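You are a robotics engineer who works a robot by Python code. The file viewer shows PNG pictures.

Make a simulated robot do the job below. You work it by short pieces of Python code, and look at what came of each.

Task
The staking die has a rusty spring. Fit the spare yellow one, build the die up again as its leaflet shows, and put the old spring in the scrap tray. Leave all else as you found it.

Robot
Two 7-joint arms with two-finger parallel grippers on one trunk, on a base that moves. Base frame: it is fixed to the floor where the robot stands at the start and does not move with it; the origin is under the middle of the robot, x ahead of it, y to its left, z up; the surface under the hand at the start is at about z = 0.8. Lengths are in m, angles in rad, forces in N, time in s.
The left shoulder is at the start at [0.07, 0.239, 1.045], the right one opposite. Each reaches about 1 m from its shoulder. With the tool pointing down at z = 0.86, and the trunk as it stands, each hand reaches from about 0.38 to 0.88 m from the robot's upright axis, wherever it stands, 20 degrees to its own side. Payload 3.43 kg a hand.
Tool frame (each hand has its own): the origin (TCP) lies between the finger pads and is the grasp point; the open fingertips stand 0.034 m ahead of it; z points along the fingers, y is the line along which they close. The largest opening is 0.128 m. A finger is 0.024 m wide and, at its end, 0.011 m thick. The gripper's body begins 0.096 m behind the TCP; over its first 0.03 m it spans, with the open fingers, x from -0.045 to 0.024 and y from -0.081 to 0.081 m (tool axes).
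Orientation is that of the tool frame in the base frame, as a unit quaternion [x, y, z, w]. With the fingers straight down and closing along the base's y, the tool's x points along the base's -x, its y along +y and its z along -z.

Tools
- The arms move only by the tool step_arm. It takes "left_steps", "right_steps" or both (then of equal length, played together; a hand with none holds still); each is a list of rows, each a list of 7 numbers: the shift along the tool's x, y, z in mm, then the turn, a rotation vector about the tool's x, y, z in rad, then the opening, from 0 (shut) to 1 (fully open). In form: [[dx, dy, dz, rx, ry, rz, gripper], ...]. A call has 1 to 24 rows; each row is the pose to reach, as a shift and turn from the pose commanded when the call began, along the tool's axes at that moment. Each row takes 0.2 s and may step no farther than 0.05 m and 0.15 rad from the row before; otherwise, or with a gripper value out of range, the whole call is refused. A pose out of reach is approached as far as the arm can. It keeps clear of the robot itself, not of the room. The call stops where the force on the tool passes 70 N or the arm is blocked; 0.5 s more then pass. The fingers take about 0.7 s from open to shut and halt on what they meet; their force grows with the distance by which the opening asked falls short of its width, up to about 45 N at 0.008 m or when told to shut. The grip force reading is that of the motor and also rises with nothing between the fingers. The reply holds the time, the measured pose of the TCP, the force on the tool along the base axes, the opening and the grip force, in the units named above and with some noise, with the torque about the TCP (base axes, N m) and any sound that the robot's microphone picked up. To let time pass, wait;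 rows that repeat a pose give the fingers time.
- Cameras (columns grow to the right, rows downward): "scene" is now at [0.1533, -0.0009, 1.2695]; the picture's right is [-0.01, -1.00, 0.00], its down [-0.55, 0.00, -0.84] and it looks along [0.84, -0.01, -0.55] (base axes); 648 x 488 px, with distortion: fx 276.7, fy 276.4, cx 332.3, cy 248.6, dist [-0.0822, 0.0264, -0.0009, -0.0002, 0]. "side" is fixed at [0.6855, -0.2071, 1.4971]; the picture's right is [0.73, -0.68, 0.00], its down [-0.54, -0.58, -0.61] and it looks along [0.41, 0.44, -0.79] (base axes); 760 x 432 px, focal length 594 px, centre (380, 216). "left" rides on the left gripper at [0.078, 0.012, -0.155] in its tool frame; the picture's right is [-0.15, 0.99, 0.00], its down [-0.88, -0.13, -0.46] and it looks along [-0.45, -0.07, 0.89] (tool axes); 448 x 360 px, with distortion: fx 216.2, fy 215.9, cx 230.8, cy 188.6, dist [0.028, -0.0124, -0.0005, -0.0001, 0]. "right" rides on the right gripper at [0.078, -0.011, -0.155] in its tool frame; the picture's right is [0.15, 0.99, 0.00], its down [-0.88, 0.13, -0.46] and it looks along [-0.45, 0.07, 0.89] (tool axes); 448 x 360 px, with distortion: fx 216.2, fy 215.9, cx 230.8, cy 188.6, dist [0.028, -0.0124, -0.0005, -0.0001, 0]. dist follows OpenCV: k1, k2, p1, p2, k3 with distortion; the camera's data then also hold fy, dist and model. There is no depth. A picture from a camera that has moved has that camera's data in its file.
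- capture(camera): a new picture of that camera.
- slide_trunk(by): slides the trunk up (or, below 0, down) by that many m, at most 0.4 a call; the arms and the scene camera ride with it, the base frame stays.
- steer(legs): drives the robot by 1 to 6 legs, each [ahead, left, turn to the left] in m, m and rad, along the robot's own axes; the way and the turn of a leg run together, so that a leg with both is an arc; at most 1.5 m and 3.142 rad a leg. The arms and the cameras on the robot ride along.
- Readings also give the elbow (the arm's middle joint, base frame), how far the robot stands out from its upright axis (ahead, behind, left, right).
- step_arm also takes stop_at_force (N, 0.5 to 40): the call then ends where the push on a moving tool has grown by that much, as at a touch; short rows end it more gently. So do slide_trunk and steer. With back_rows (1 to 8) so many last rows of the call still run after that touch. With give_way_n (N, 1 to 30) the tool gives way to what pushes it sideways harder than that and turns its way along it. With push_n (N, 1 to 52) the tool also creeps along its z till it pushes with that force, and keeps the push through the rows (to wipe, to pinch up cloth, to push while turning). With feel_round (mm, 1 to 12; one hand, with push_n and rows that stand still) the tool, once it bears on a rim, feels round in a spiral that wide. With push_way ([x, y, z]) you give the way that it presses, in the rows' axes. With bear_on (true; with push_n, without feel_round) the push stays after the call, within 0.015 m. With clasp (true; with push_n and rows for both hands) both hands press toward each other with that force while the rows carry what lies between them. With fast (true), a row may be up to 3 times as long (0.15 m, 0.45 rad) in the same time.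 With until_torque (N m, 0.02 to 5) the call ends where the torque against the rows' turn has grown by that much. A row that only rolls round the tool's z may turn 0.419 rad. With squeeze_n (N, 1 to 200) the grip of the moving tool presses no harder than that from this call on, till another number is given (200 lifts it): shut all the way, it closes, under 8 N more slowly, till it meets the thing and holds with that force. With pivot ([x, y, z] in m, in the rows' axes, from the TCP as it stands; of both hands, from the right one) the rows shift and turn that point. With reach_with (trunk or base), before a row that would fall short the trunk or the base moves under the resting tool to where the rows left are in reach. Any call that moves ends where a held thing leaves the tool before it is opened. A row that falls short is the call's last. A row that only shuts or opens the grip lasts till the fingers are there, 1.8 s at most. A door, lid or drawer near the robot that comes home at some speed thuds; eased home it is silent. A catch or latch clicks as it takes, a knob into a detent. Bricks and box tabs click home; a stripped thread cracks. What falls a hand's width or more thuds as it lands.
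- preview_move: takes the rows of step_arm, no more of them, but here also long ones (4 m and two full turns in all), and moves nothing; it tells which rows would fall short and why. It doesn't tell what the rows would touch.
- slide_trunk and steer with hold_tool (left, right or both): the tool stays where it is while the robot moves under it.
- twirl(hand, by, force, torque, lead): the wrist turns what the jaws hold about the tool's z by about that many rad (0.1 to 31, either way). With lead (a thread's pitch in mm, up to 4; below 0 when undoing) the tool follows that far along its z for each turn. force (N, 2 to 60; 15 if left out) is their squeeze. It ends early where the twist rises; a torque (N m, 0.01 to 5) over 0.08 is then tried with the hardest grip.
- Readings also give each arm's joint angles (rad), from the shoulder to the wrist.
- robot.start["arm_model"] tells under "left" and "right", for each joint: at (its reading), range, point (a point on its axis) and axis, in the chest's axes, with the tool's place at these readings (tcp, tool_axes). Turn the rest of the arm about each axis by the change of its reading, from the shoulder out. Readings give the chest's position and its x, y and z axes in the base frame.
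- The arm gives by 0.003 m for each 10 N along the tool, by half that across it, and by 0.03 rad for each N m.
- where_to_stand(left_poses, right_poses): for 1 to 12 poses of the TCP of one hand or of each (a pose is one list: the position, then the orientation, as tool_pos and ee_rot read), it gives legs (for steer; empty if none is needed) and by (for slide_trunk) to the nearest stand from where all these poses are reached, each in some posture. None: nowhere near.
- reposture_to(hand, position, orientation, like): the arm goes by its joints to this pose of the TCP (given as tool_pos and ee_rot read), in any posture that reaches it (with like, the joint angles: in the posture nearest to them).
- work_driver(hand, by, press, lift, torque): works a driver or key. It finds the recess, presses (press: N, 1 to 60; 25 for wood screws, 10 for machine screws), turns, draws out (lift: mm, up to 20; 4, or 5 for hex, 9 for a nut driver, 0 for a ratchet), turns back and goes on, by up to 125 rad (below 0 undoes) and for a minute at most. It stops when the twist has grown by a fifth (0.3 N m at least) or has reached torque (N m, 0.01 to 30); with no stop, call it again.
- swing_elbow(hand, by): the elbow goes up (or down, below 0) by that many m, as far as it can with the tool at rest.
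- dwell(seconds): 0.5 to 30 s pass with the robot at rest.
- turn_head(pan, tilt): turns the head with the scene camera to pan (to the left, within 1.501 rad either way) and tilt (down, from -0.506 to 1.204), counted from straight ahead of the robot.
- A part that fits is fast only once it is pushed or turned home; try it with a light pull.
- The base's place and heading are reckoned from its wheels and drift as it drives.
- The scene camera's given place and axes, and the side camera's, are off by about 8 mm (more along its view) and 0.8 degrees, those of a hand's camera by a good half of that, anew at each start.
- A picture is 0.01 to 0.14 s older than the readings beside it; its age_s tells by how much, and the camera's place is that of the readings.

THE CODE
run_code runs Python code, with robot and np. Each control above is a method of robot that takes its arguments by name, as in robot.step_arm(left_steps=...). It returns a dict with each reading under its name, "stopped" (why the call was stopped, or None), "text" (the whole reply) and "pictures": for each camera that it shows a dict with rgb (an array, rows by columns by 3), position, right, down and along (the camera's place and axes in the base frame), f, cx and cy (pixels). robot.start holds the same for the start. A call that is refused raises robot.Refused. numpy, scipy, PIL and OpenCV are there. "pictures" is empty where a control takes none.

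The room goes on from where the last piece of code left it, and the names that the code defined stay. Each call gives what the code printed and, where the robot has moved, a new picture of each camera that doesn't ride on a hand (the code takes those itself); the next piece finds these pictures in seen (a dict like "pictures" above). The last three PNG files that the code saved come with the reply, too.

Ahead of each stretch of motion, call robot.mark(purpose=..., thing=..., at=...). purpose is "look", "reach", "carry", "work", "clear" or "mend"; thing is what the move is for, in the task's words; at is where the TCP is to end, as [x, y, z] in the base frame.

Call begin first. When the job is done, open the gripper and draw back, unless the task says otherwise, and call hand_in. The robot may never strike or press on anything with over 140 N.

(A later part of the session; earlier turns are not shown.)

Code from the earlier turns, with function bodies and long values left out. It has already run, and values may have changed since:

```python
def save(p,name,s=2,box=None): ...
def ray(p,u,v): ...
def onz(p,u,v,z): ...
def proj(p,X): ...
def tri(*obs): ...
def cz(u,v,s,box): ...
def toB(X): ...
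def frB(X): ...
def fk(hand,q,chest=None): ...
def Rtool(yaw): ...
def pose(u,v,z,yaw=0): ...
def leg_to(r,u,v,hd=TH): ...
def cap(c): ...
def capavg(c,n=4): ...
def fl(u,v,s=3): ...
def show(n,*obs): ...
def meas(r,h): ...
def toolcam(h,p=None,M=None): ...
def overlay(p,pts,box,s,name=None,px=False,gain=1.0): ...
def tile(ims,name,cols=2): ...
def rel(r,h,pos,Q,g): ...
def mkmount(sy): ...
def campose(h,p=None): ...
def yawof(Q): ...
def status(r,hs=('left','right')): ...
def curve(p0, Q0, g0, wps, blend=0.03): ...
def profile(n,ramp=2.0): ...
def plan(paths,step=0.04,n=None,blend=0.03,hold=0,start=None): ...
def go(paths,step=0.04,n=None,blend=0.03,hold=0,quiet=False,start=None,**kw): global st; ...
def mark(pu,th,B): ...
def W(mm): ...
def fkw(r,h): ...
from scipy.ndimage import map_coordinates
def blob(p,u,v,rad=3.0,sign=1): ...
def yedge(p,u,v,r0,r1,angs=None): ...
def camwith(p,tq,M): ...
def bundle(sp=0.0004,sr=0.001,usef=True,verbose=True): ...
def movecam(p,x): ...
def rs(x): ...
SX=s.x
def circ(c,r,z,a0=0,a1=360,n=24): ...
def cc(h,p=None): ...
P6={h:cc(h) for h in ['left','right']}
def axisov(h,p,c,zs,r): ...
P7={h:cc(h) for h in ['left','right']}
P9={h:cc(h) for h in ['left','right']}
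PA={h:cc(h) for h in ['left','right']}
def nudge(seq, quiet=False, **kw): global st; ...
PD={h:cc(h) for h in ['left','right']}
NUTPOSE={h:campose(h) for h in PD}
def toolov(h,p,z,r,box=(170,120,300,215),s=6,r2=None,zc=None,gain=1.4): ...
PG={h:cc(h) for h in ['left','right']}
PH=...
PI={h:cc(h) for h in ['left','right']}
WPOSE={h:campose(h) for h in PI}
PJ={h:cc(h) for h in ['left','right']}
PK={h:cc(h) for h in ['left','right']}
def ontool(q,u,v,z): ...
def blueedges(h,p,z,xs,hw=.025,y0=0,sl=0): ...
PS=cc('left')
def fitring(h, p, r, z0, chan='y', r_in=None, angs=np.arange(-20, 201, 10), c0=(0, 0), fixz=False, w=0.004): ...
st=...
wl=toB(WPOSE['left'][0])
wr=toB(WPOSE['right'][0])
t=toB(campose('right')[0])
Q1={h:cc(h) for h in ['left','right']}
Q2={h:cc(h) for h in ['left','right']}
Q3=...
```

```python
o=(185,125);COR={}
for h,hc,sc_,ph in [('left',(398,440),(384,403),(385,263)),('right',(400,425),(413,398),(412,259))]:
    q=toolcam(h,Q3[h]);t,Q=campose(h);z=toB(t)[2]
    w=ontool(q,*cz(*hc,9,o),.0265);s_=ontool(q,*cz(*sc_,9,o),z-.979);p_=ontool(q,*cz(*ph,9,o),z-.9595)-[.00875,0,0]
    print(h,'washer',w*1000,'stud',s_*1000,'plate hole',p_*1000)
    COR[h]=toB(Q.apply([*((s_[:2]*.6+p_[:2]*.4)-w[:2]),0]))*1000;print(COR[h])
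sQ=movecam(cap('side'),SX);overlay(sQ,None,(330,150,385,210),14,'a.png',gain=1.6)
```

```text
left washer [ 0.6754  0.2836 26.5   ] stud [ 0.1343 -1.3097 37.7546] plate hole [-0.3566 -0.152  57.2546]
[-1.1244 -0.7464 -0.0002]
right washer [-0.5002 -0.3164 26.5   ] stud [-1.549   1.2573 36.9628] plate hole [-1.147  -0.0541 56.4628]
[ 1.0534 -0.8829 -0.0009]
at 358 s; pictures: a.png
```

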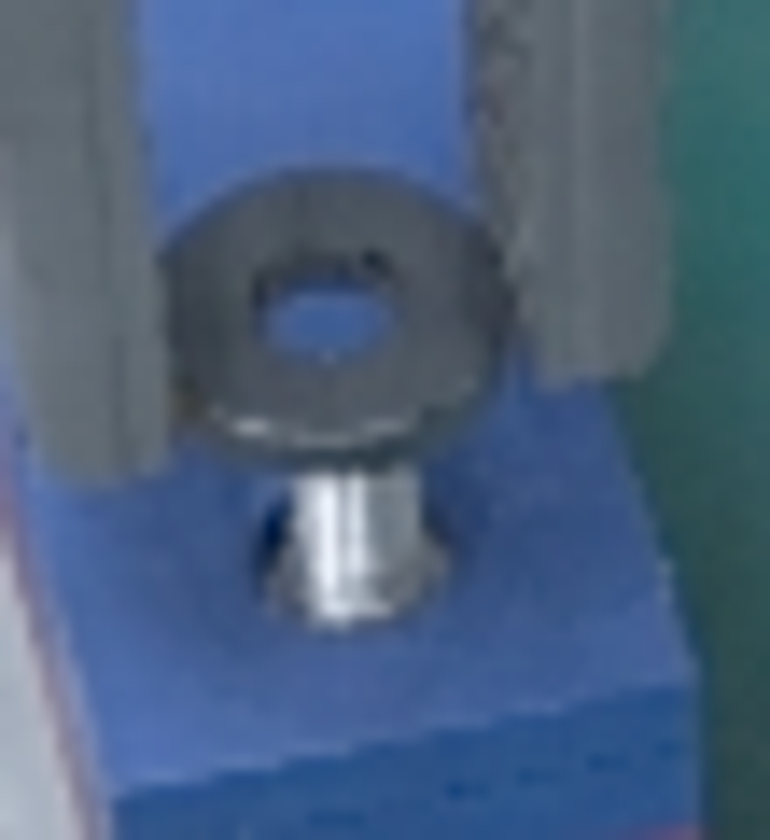

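```python
nudge({'left':[([-1.3*k,-.7*k,-z],0,0) for k,z in [(.7,1.5),(1,4),(1,7),(1,10),(1,14),(1,18),(1,22),(1,25),(1,27),(1,29)]],'right':[([1.3*k,-.9*k,-z],0,0) for k,z in [(.7,1.5),(1,4),(1,7),(1,10),(1,14),(1,18),(1,21.5),(1,24.5),(1,26.5),(1,28.5)]]},stop_at_force=3.5)
Q4={h:cc(h) for h in ['left','right']}
tile([toolov(h,Q4[h],.0265,.015) for h in Q4]+[toolov(h,PG[h],.0265,.015) for h in Q4],'a.png')
```

```text
t 361.0 stopped stopped in row 10 (left hand): the force on the tool changed by as much as was asked; the commanded pose now lies on the row's line, as far along as the tool got
left B [0.784  0.8265 0.99  ] read [0.784  0.8287 0.989 ] yaw -1.5645 tilt [-0.0016  0.0028] F [ 0.4 -0.3  0.1] M [-0.04  0.01  0.01] open 0.0292 gf 17.1
    q [1.267, 0.504, -1.339, 1.548, 1.3, -1.641, -0.564] elbow [0.5709 1.0946 1.2159]
right B [0.7825 0.5725 0.9908] read [0.7818 0.5728 0.9906] yaw -1.5635 tilt [-0.0005 -0.0009] F [-0.1 -0.5 -0.1] M [0.   0.   0.01] open 0.0293 gf 16.6
    q [1.321, 0.424, -1.428, 1.527, -1.803, 1.595, -0.49] elbow [0.5908 0.2921 1.2278]
  >> ["left joints allow a turn about the tool's z of: [2.443, -3.665]", "right joints allow a turn about the tool's z of: [3.665, -2.443]", "stopped in row 10 (left hand): the force on the tool changed by as much as was asked; the commanded pose now lies on the row's line, as far along as the tool got"]
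at 361 s; pictures: scene, side, a.png
```

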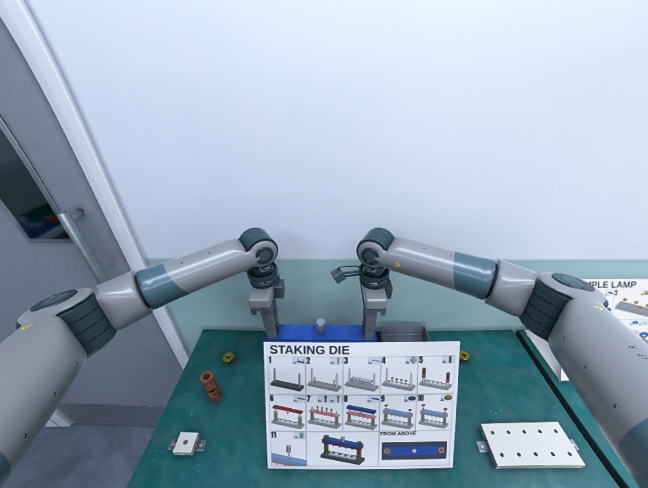

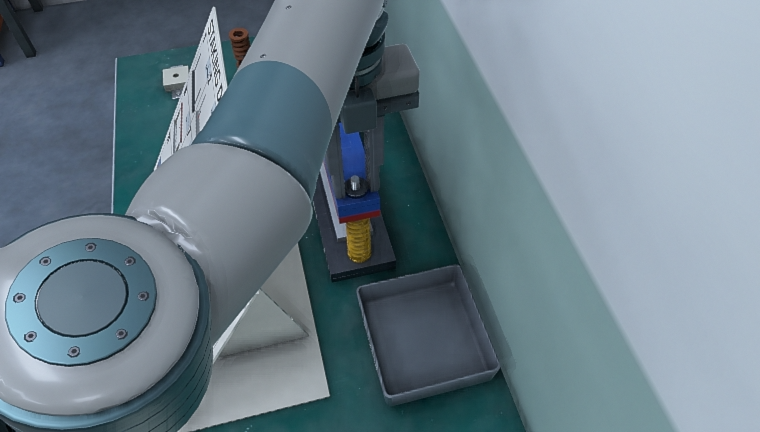

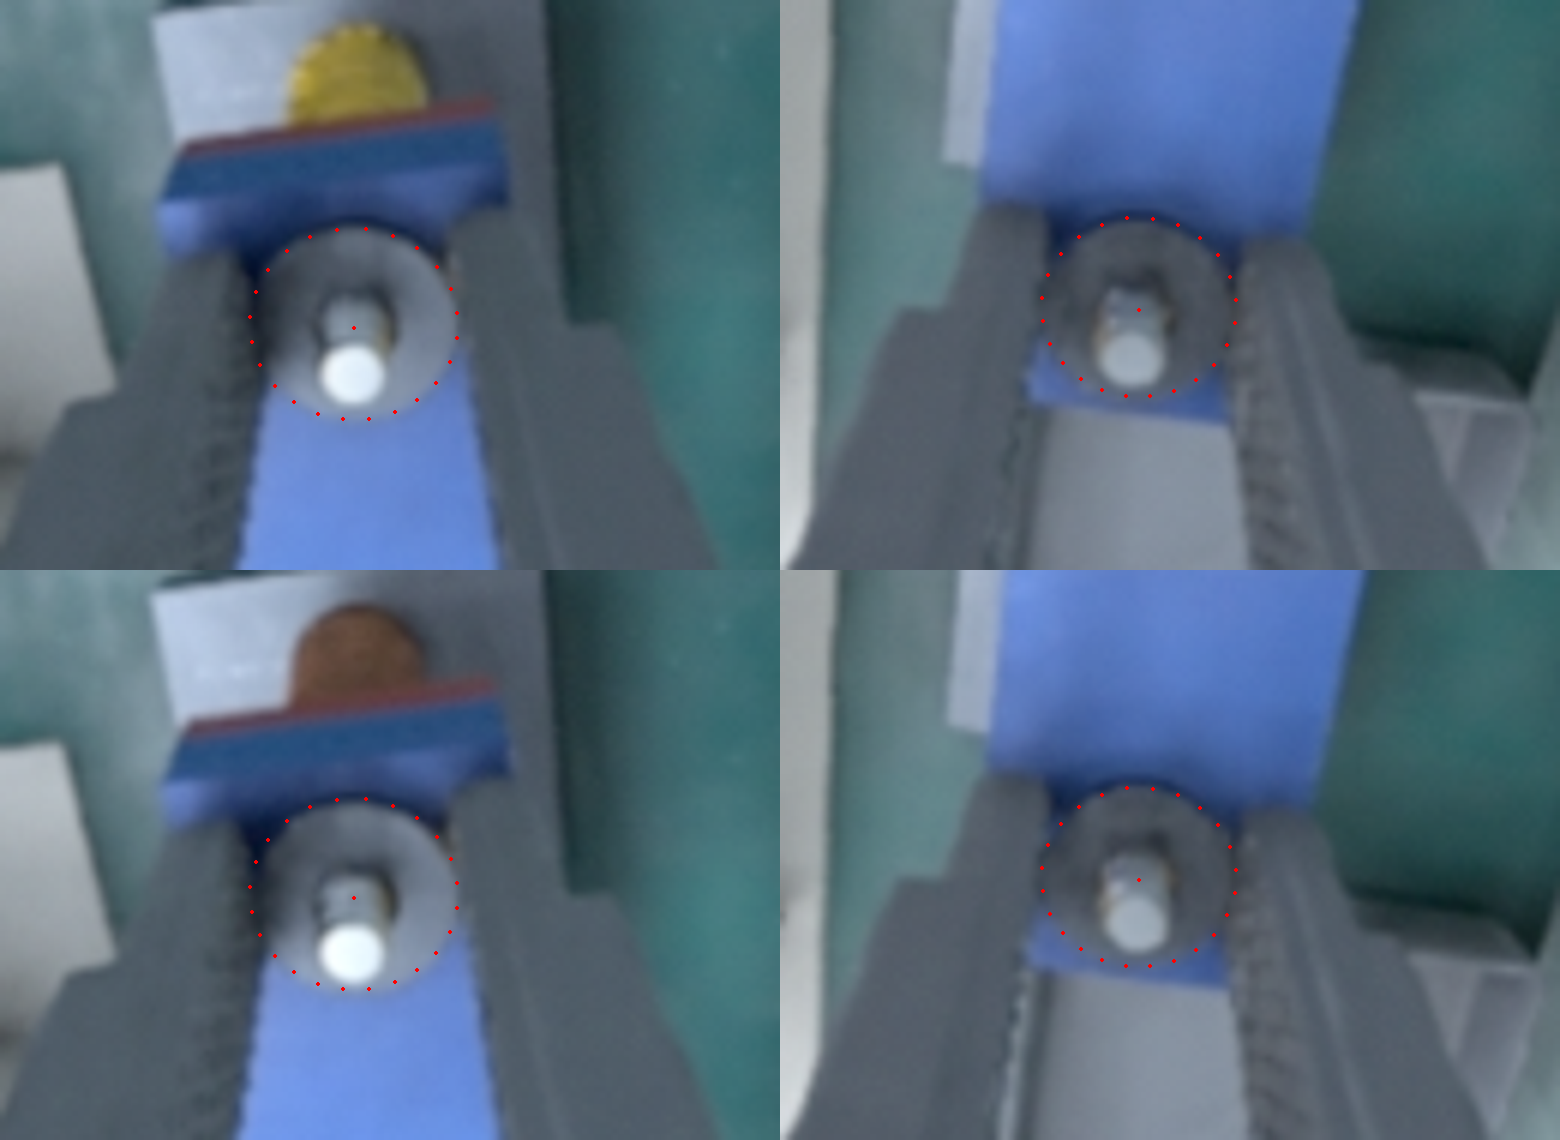

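```python
mark('clear','the two washers',[.784,.827,1.04])
nudge({'left':[([0,0,0],0,W(44))],'right':[([0,0,-.5],0,W(44))]},quiet=True)
nl=toB(NUTPOSE['left'][0]);nr=toB(NUTPOSE['right'][0]);print(nl,nr)
a=toB(campose('left')[0]);b_=toB(campose('right')[0])
mark('reach','the two nuts',[nl[0],nl[1],.837])
go({'left':[([a[0],a[1],1.04],-1.57,W(46)),([.80,.96,1.03],-.7,W(50)),([nl[0],nl[1],.95],0),([nl[0],nl[1],.866],0)],'right':[([b_[0],b_[1],1.045],-1.57,W(46)),([.797,.30,1.04],-.4,W(50)),([nr[0],nr[1],.96],0),([nr[0],nr[1],.866],0)]},step=.044,blend=.025)
Q5={h:cc(h) for h in ['left','right']}
for h in Q5:
    z=toB(campose(h)[0])[2]-.8185
    print(h,z,fitring(h,Q5[h],.0175,z,angs=np.arange(-10,191,10),fixz=True,w=.006),'ref',fitring(h,PD[h],.0175,.0195,angs=np.arange(-10,191,10),fixz=True),'free z',fitring(h,PD[h],.0175,.0195,angs=np.arange(-30,211,10)))
tile([toolov(h,Q5[h],toB(campose(h)[0])[2]-.8185,.0175) for h in Q5],'a.png')
```

```text
[0.8034 0.9891 0.8379] [0.8017 0.2594 0.838 ]
t 366.7 stopped None
left B [0.8059 0.9898 0.8655] read [0.8049 0.991  0.8663] yaw -0.0022 tilt [0.0014 0.0044] F [-0.1  0.4 -0.3] M [-0.02 -0.03  0.  ] open 0.05 gf 0.1
    q [1.04, 0.667, -1.227, 1.323, 1.175, -1.461, 0.6] elbow [0.5076 1.1563 1.1524]
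right B [0.8015 0.2603 0.8673] read [0.8013 0.2596 0.8675] yaw 0.0014 tilt [-0.0003  0.0001] F [ 0.5  0.1 -0.7] M [ 0.    0.01 -0.04] open 0.0492 gf 0.0
    q [1.168, 0.817, -1.47, 1.255, -1.778, 1.299, -2.684] elbow [0.4956 0.1458 1.2024]
  >> ["left joints allow a turn about the tool's z of: [3.665, -3.491]", "right joints allow a turn about the tool's z of: [5.76, -0.175]"]
left 0.04702761868135519 (array([ 7.38, -1.15, 47.03]), 0.21) ref (array([ 1.88,  0.  , 19.5 ]), 0.11) free z (array([ 0.54, -0.16, 21.87]), 0.08)
right 0.048806126978134357 (array([ 3.89, -0.5 , 48.81]), 0.11) ref (array([ 2.09,  0.1 , 19.5 ]), 0.11) free z (array([ 1.02,  0.21, 21.46]), 0.08)
at 367 s; pictures: scene, side, a.png
```

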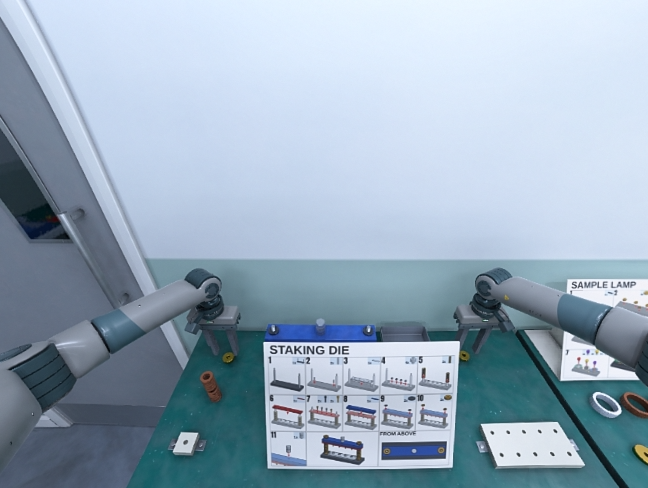

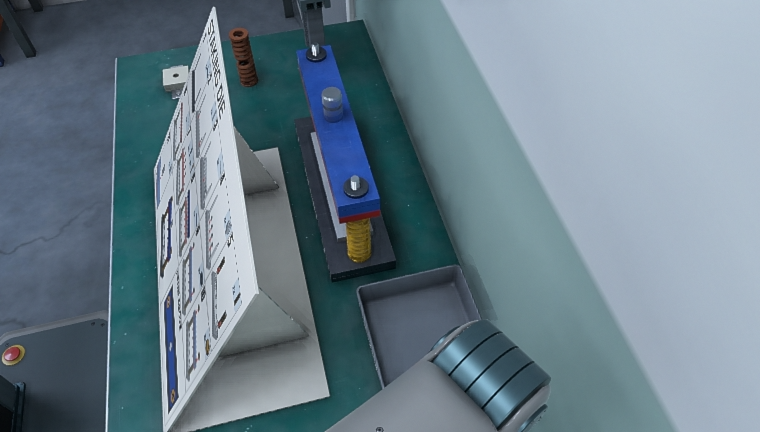

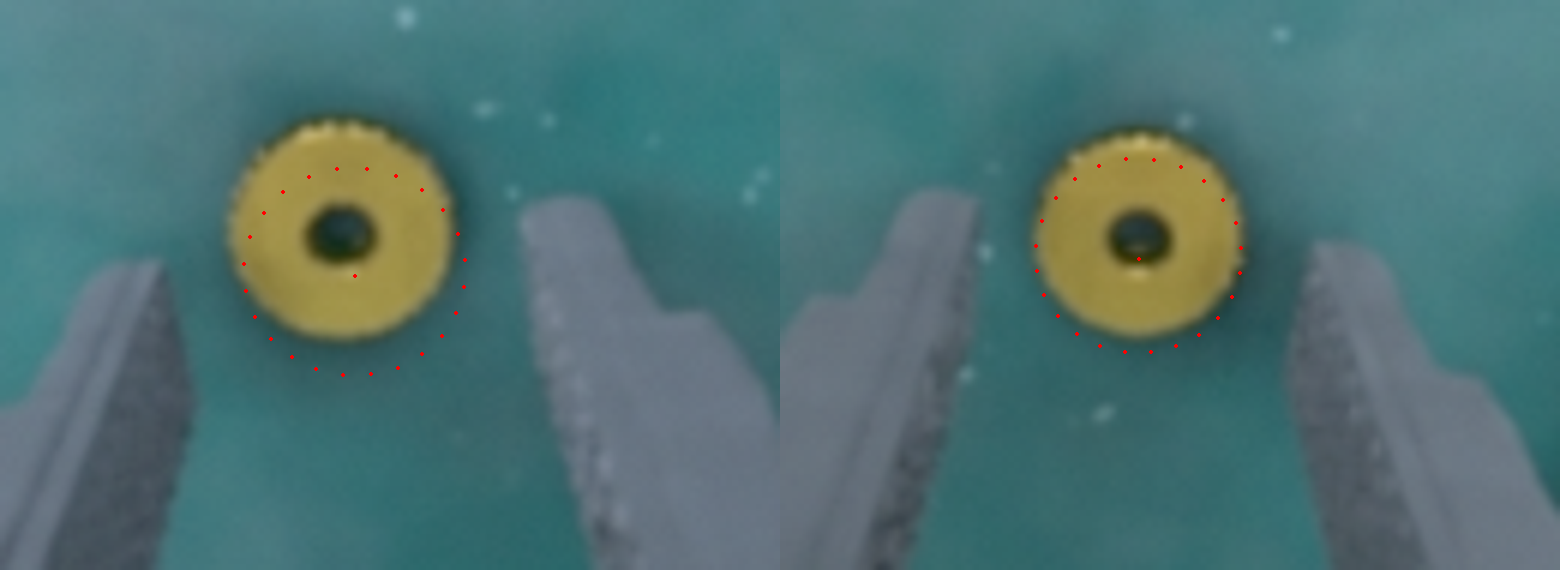

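```python
show('nutL bench',(PS,*cz(1019,412,3,(0,0))),(PI['left'],*cz(370,117,4,(130,70))),(PK['left'],*cz(395,207,3,(100,0))),(Q5['left'],*cz(341,234,6,(170,120))),(PD['left'],*cz(353,332,6,(170,120))))
show('washerL bench',(PS,*cz(985,553,3,(0,0))),(PK['left'],*cz(402,331,3,(100,0))),(PJ['left'],*cz(355,327,6,(170,120))),(Q1['left'],*cz(352,283,6,(170,120))))
for h,pp in [('left',P6),('right',P6),('left',P7),('left',PA),('right',PA),('left',PD),('right',PD),('left',Q5),('right',Q5)]:
    z0=.047 if pp is Q5 else .02
    print(h,fitring(h,pp[h],.0175,z0,angs=np.arange(-30,211,10),c0=(.005,0) if pp is Q5 else (0,0)))
tile([overlay(PS,None,(310,110,370,205),9,gain=1.3),overlay(Q1['right'],None,(195,185,255,260),11,gain=1.5)],'a.png')
```

```text
nutL bench [0.7997 0.9894 0.8187] [0.0007, 0.0011, 0.0008, 0.0014, 0.001]
washerL bench [0.7956 0.9287 0.8083] [0.0006, 0.0003, 0.0003, 0.0005]
left (array([-1.61, -1.13, 22.94]), 0.08)
right (array([-0.88,  0.26, 25.18]), 0.09)
left (array([ 0.53,  0.3 , 20.7 ]), 0.07)
left (array([-1.54, -0.3 , 24.04]), 0.1)
right (array([-1.69, -0.02, 27.  ]), 0.11)
left (array([ 0.58, -0.15, 21.81]), 0.08)
right (array([ 0.99,  0.22, 21.54]), 0.07)
left (array([ 5.6 , -1.4 , 50.93]), 0.1)
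right (array([ 2.68, -0.41, 51.47]), 0.1)
at 367 s; pictures: a.png
```

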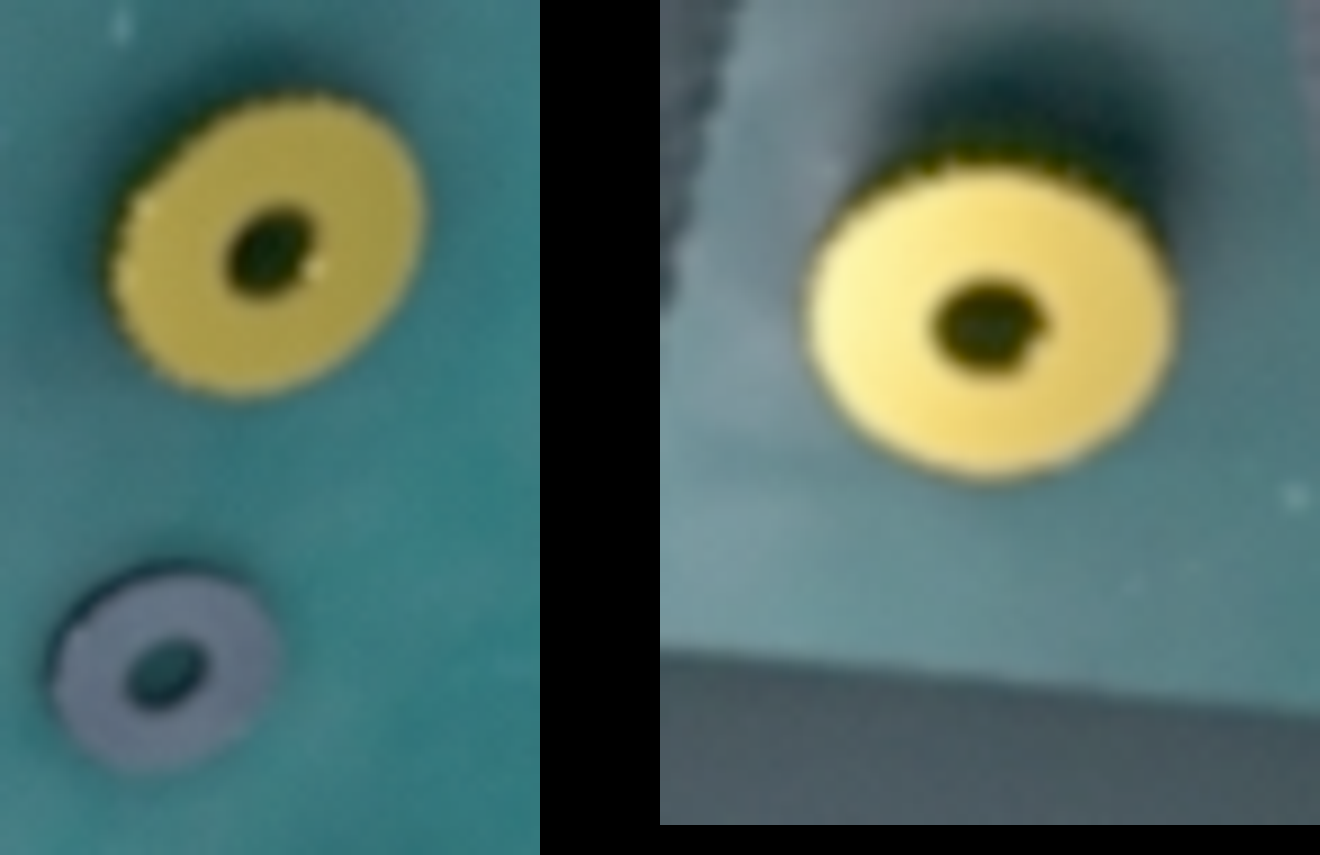

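```python
zl=(toB(campose('left')[0])[2]-.8382)*1000;zr=(toB(campose('right')[0])[2]-.8382)*1000
pr=[(.3,.08),(.75,.25),(1,.5),(1,.75),(1,.93),(1,1)]
nudge({'left':[([-7.0*k,-1.2*k,-zl*m],0,W(47)) for k,m in pr],'right':[([-3.6*k,-.5*k,-zr*m],0,W(47)) for k,m in pr]})
Q6={h:cc(h) for h in ['left','right']};OFF={}
for h in Q6:
    z=toB(campose(h)[0])[2]-.8185
    OFF[h]=fitring(h,Q6[h],.0173,z,angs=np.arange(-10,191,10),fixz=True)[0];print(h,OFF[h])
tile([toolov(h,Q6[h],toB(campose(h)[0])[2]-.8185,.0175) for h in Q6],'a.png')
```

```text
t 368.4 stopped None
left B [0.7986 0.9868 0.8393] read [0.7977 0.9867 0.84  ] yaw -0.0026 tilt [0.0008 0.0044] F [ 0.8 -1.  -0.1] M [-0.03 -0.01  0.  ] open 0.0468 gf 0.0
    q [1.0, 0.656, -1.232, 1.307, 1.152, -1.422, 0.599] elbow [0.5018 1.1488 1.1392]
right B [0.7991 0.2601 0.8375] read [0.7988 0.2604 0.8363] yaw -0.0021 tilt [ 0.0033 -0.0023] F [0.4 0.7 0.7] M [-0.    0.02 -0.02] open 0.0475 gf 0.0
    q [1.129, 0.792, -1.475, 1.208, -1.785, 1.255, -2.704] elbow [0.4923 0.1526 1.19  ]
  >> ["left joints allow a turn about the tool's z of: [3.665, -3.491]", "right joints allow a turn about the tool's z of: [5.76, -0.175]"]
left [-1.34  1.07 20.77]
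right [ 0.71 -0.96 18.95]
at 368 s; pictures: scene, side, a.png
```

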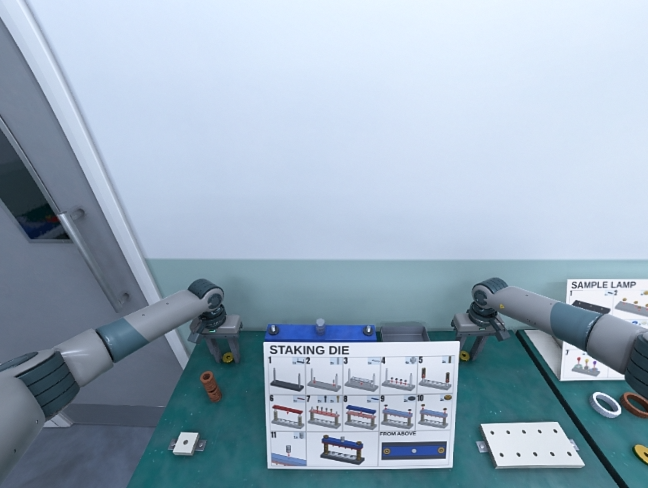

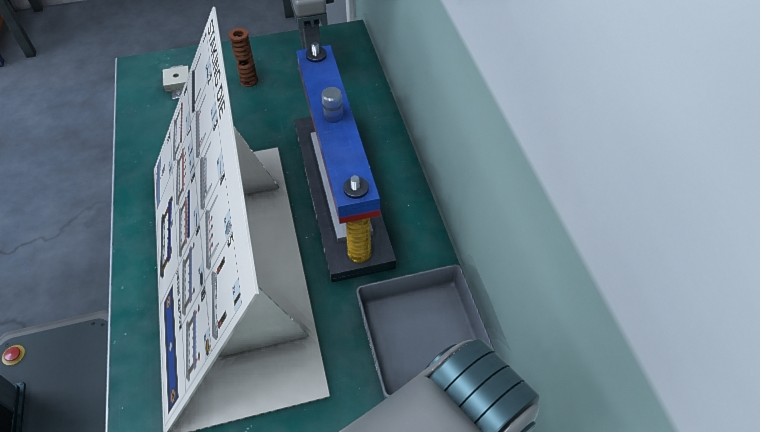

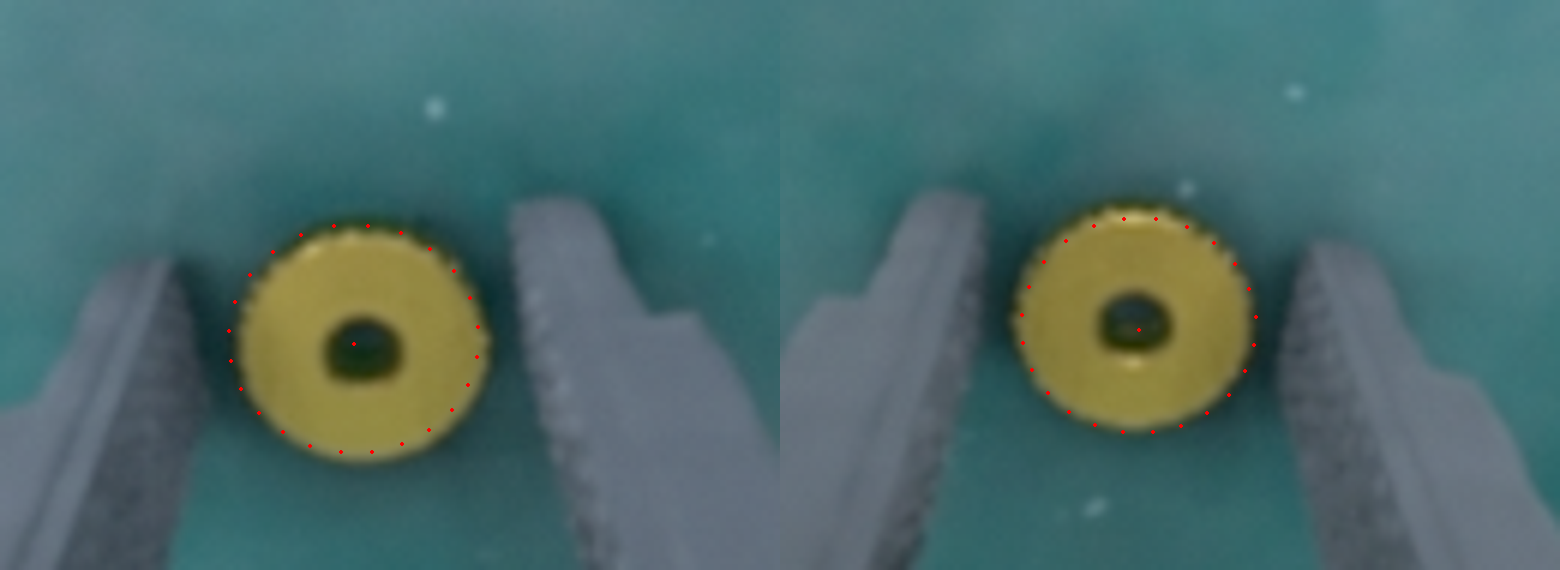

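```python
nudge({'left':[([.7,.7,-1],0,W(41)),([.7,.7,-1],0,0)],'right':[([-.5,-.7,0],0,W(41)),([-.5,-.7,0],0,0)]},squeeze_n=20)
YL,YR=1.2,.45
if all(.031<st[h+'_opening']<.037 for h in Q1):
    mark('carry','the two nuts (onto the studs)',[.7846,.827,1.007])
    a=toB(campose('left')[0]);b_=toB(campose('right')[0])
    go({'left':[([a[0],a[1],1.04],.1,0),([.7846,.827,1.05],YL),([.7846,.827,1.021],YL)],'right':[([b_[0],b_[1],1.045],0,0),([.7815,.5715,1.05],YR),([.7815,.5715,1.021],YR)]},step=.04,blend=.022)
    Q7={h:cc(h) for h in ['left','right']}
    def studov(h,p,c,box=(185,115,275,205),s=9):
        return overlay(p,circ(c,.004,.979,n=13)+circ(c,.015,.9635,n=25),box,s,gain=1.5)
    for h in Q7: print(h,fitring(h,Q7[h],.0173,.0195,angs=np.arange(20,161,7),fixz=True))
    tile([studov('left',Q7['left'],[.7846,.827]),studov('right',Q7['right'],[.7815,.5715]),overlay(Q7['left'],None,(185,115,275,205),9,gain=1.5),overlay(Q7['right'],None,(185,115,275,205),9,gain=1.5)],'a.png')
```

```text
t 369.7 stopped None
left B [0.7998 0.9886 0.8395] read [0.7988 0.9891 0.8366] yaw -0.0028 tilt [-0.0031  0.0026] F [-0.5  0.3  0.2] M [ 0.01 -0.02 -0.01] open 0.0337 gf 17.2
    q [0.998, 0.656, -1.232, 1.304, 1.147, -1.419, 0.597] elbow [0.5018 1.1488 1.1392]
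right B [0.7985 0.2607 0.8381] read [0.7975 0.2577 0.8379] yaw 0.0012 tilt [ 0.0017 -0.0038] F [ 0.   1.4 -0.6] M [ 0.02 -0.01  0.  ] open 0.0334 gf 17.1
    q [1.127, 0.798, -1.475, 1.213, -1.787, 1.251, -2.704] elbow [0.491  0.1526 1.1874]
  >> ["left joints allow a turn about the tool's z of: [3.665, -3.491]", "right joints allow a turn about the tool's z of: [5.76, -0.175]"]
t 374.4 stopped None
left B [0.7834 0.8255 1.0184] read [0.7837 0.8265 1.0185] yaw 1.2005 tilt [ 0.0006 -0.0006] F [-0.6 -0.1 -0.9] M [ 0.01 -0.02  0.02] open 0.0331 gf 17.2
    q [1.255, 0.49, -1.243, 1.567, 1.285, -1.737, 2.206] elbow [0.5718 1.0894 1.2129]
right B [0.782  0.5711 1.0189] read [0.7813 0.5705 1.0186] yaw 0.4462 tilt [-0.0037  0.0017] F [-0.3  0.9  0.1] M [ 0.   -0.02 -0.01] open 0.0334 gf 17.7
    q [1.398, 0.44, -1.477, 1.553, -1.737, 1.587, -2.48] elbow [0.5966 0.2876 1.2602]
  >> ["left joints allow a turn about the tool's z of: [5.236, -0.873]", "right joints allow a turn about the tool's z of: [5.585, -0.524]"]
left (array([ 0.1 ,  0.17, 19.5 ]), 0.07)
right (array([-0.18, -0.35, 19.5 ]), 0.13)
at 374 s; pictures: scene, side, a.png
```

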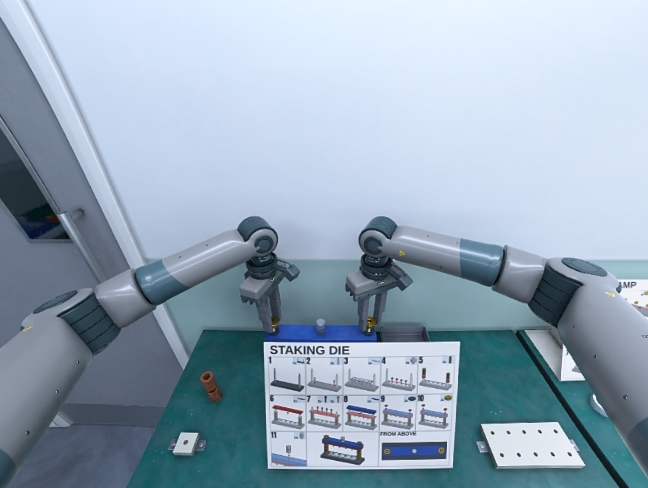

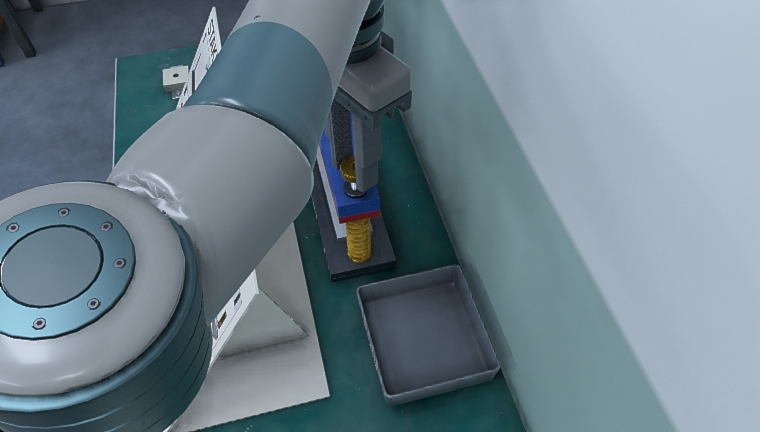

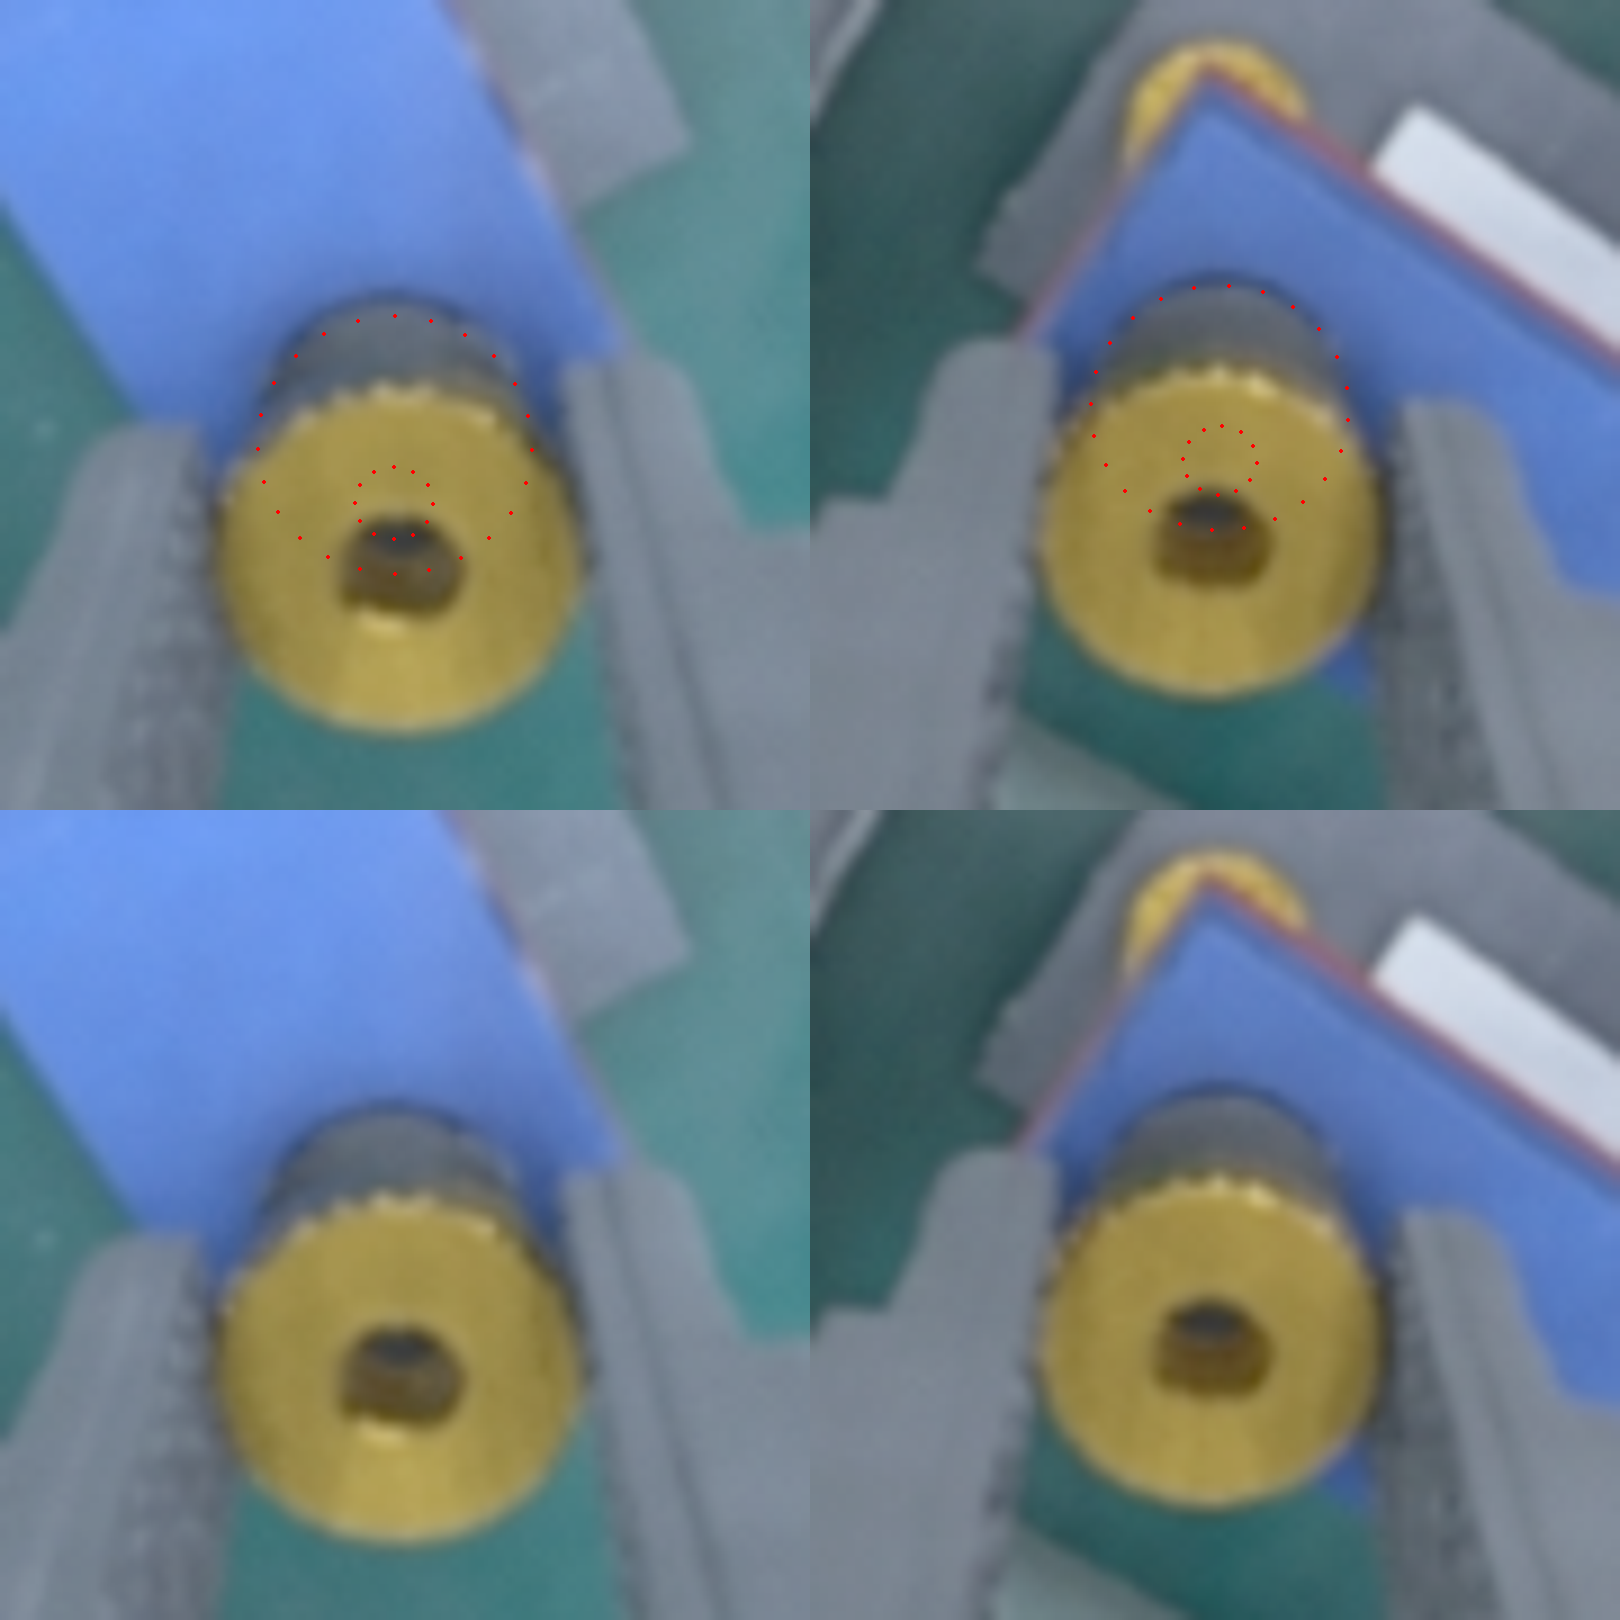

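```python
def platefit(h,p,c,sgn,zp=.9595):
    # offset (u,v in mm) of the seen plate outline from the one expected round stud c
    im=p['rgb'].astype(float);g=im[...,2]-im[...,0];ax=np.array([.0101,1.]);ax/=np.linalg.norm(ax);nx=np.array([ax[1],-ax[0]])
    out={}
    def scan(P0,d):
        ss=np.arange(-.005,.005,.0001);uv=proj(p,frB([[*(P0+s*d),zp] for s in ss]))
        I=map_coordinates(g,[uv[:,1],uv[:,0]],order=3,mode='nearest');I=np.convolve(I,np.ones(7)/7,'same');gr=np.gradient(I)[6:-6];k=np.argmin(gr)+6
        return round(ss[k]*1000,1),int(I[10]-I[-10])
    for s_ in (-1,1): out['side%d'%s_]=[scan(c+s_*.025*nx-sgn*ax*d,s_*nx) for d in (-.012,0,.012,.024,.036,.048)]
    out['end']=[scan(c+d*nx+sgn*ax*.0203,sgn*ax) for d in (-.021,-.016,-.01,.01,.016,.021)]
    for k,v in out.items(): print(h,k,[(float(a),b) for a,b in v])
platefit('left',Q7['left'],np.array([.7846,.827]),1);platefit('right',Q7['right'],np.array([.7815,.5715]),-1)
print('ref: with nuts just off their threads')
platefit('left',P9['left'],np.array([.7846,.827]),1);platefit('right',P9['right'],np.array([.7815,.5715]),-1)
for h in Q7:
    t,Q=campose(h);print(h,toB(t+Q.apply([0,0,.035])))
```

```text
left side-1 [(-0.8, -6), (1.8, 43), (2.0, 77), (1.9, 94), (1.8, 112), (1.6, 129)]
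left side1 [(-4.4, -67), (4.1, -84), (-4.4, 16), (-1.7, 81), (-1.5, 89), (-1.5, 96)]
left end [(-2.8, 0), (-2.9, -5), (-1.9, -23), (-0.9, 63), (-3.3, 23), (0.3, 11)]
right side-1 [(4.3, 52), (4.3, 46), (4.3, 49), (4.3, 60), (4.3, 63), (4.3, 64)]
right side1 [(3.5, -24), (0.8, -3), (-3.8, 27), (-4.4, -24), (-1.2, 24), (2.6, -1)]
right end [(2.5, 177), (1.7, 105), (1.5, 83), (-3.3, 10), (2.9, -2), (-2.7, 0)]
ref: with nuts just off their threads
left side-1 [(3.2, -22), (3.7, -1), (0.6, 35), (0.3, 65), (0.6, 89), (0.5, 106)]
left side1 [(1.5, -7), (-0.7, 4), (-0.4, 69), (-0.3, 94), (-0.5, 107), (-0.4, 117)]
left end [(4.3, -49), (-3.2, -3), (-1.7, 9), (1.3, 0), (-3.7, -26), (-0.5, -3)]
right side-1 [(4.0, 75), (3.9, 64), (3.9, 66), (3.7, 54), (3.8, 80), (3.6, 80)]
right side1 [(0.2, -4), (-4.4, -85), (-4.4, -65), (4.0, -55), (-1.7, 46), (-4.3, -32)]
right end [(4.1, 123), (3.8, 108), (3.1, 77), (-1.3, 0), (2.0, -1), (1.6, 0)]
left [0.7834 0.8255 0.9834]
right [0.7821 0.5711 0.9839]
at 374 s; pictures: none, as the robot has not moved
```

```python
zs=[(.7,1),(1,3),(1,5),(1,7),(1,9),(1,10.5),(1,12),(1,13.5),(1,15)]
nudge({'left':[([0,-.3*k,-z],0,0) for k,z in zs],'right':[([-1.1*k,.3*k,-z-.3],0,0) for k,z in zs]},stop_at_force=4)
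Q8={h:cc(h) for h in ['left','right']}
tile([toolov(h,Q8[h],.0195,.0173,box=(185,125,275,205),s=9) for h in Q8]+[toolov(h,P9[h],.0195,.0173,box=(185,125,275,205),s=9) for h in Q8],'a.png')
```

```text
t 376.1 stopped stopped in row 6 (right hand): the force on the tool changed by as much as was asked; the commanded pose now lies on the row's line, as far along as the tool got
left B [0.7838 0.8266 1.0137] read [0.783  0.8255 1.0127] yaw 1.1991 tilt [ 0.0003 -0.0001] F [ 1.6  0.  -2.1] M [-0.04 -0.05  0.01] open 0.0331 gf 17.0
    q [1.246, 0.49, -1.244, 1.566, 1.276, -1.728, 2.203] elbow [0.5703 1.0909 1.2089]
right B [0.7811 0.5713 1.0129] read [0.7801 0.5711 1.0133] yaw 0.4467 tilt [-0.0045  0.0026] F [ 0.3 -1.1 -2.1] M [-0.03  0.04  0.03] open 0.0334 gf 16.9
    q [1.389, 0.438, -1.48, 1.555, -1.745, 1.578, -2.477] elbow [0.593  0.2825 1.2538]
  >> ["left joints allow a turn about the tool's z of: [5.236, -0.873]", "right joints allow a turn about the tool's z of: [5.585, -0.524]", "stopped in row 6 (right hand): the force on the tool changed by as much as was asked; the commanded pose now lies on the row's line, as far along as the tool got"]
at 376 s; pictures: scene, side, a.png
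```

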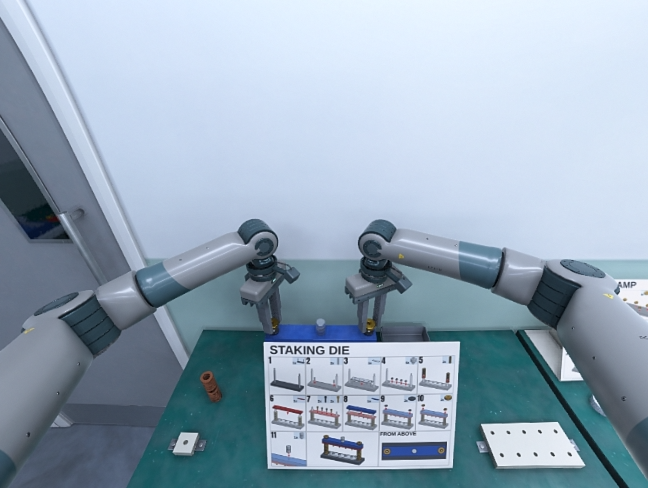

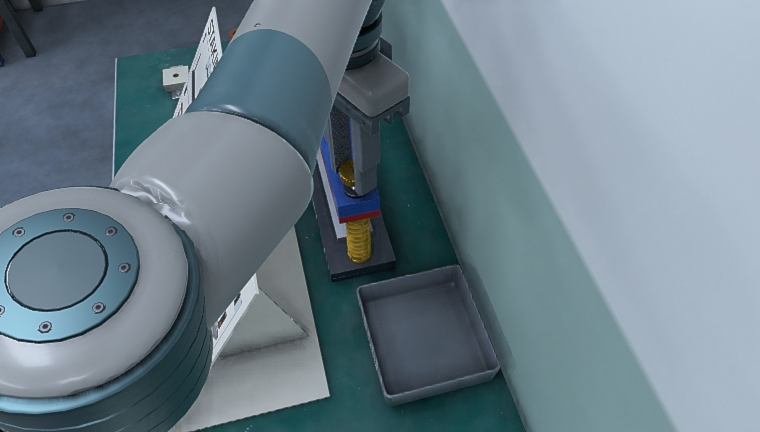

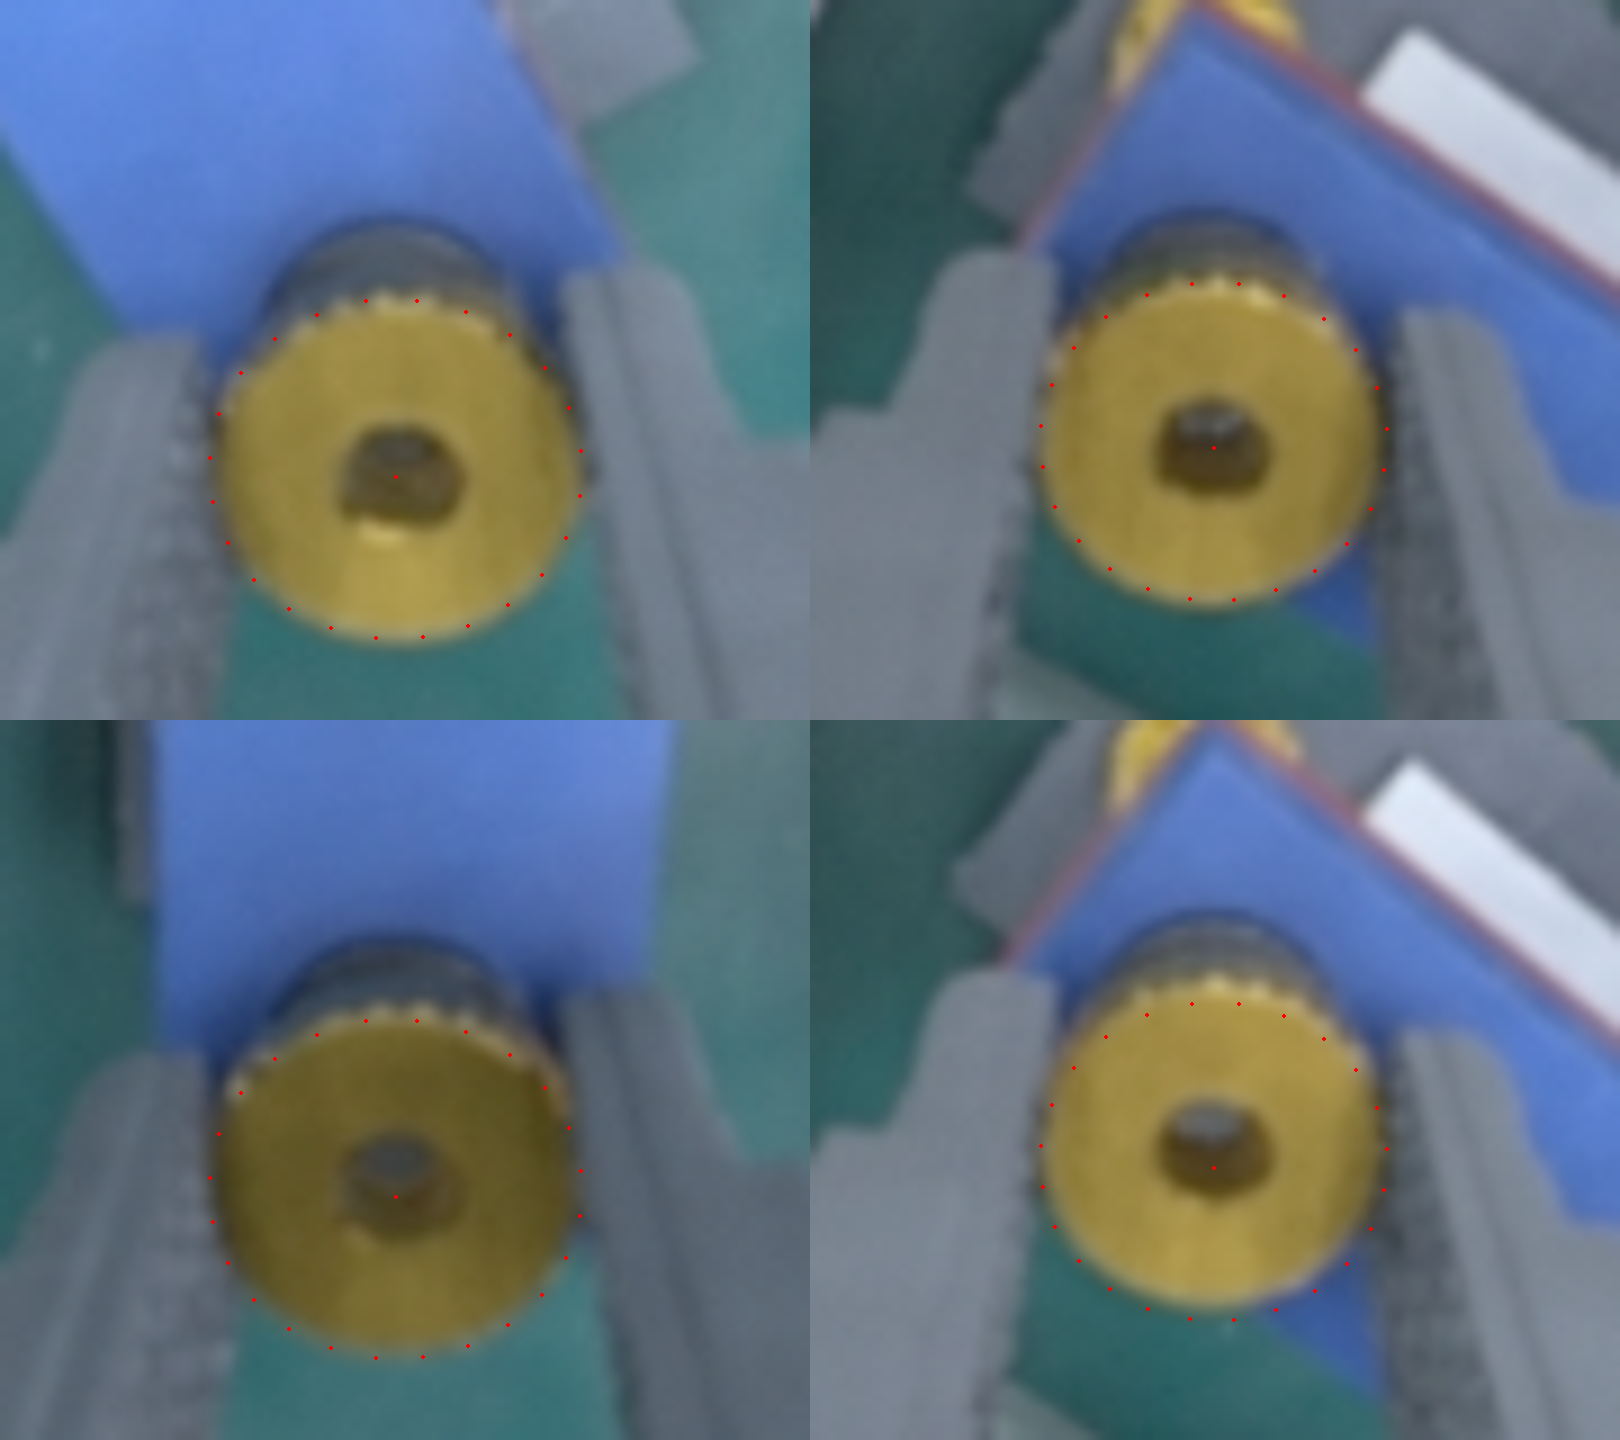

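```python
st=robot.step_arm(right_steps=[[0,0,0,0,0,0,0.]]*3,push_n=8,feel_round=2);status(st)
Q9={h:cc(h) for h in ['left','right']}
tile([toolov('right',p,.0195,.0173,box=(185,125,275,205),s=9) for p in (Q9['right'],P9['right'])],'a.png')
```

```text
t 393.9 stopped None
left B [0.7832 0.8274 1.0139] read [0.7841 0.8256 1.0136] yaw 1.2010 tilt [0.0012 0.0006] F [ 0.6 -1.1  1. ] M [-0.05 -0.04  0.02] open 0.0331 gf 17.5
    q [1.246, 0.492, -1.244, 1.569, 1.276, -1.73, 2.204] elbow [0.5714 1.0902 1.2061]
right B [0.7796 0.572  1.0041] read [0.7805 0.5705 1.0041] yaw 0.4665 tilt [-0.0129  0.0013] F [8.8 2.1 5.7] M [ 0.14 -0.14 -0.07] open 0.0324 gf 17.2
    q [1.381, 0.443, -1.491, 1.56, -1.758, 1.559, -2.494] elbow [0.5972 0.283  1.2509]
  >> ["right joints allow a turn about the tool's z of: [5.585, -0.524]", 'the right tool went since the first touch: [-0.0004, 0.0, -0.0018]']
at 394 s; pictures: scene, side, a.png
```

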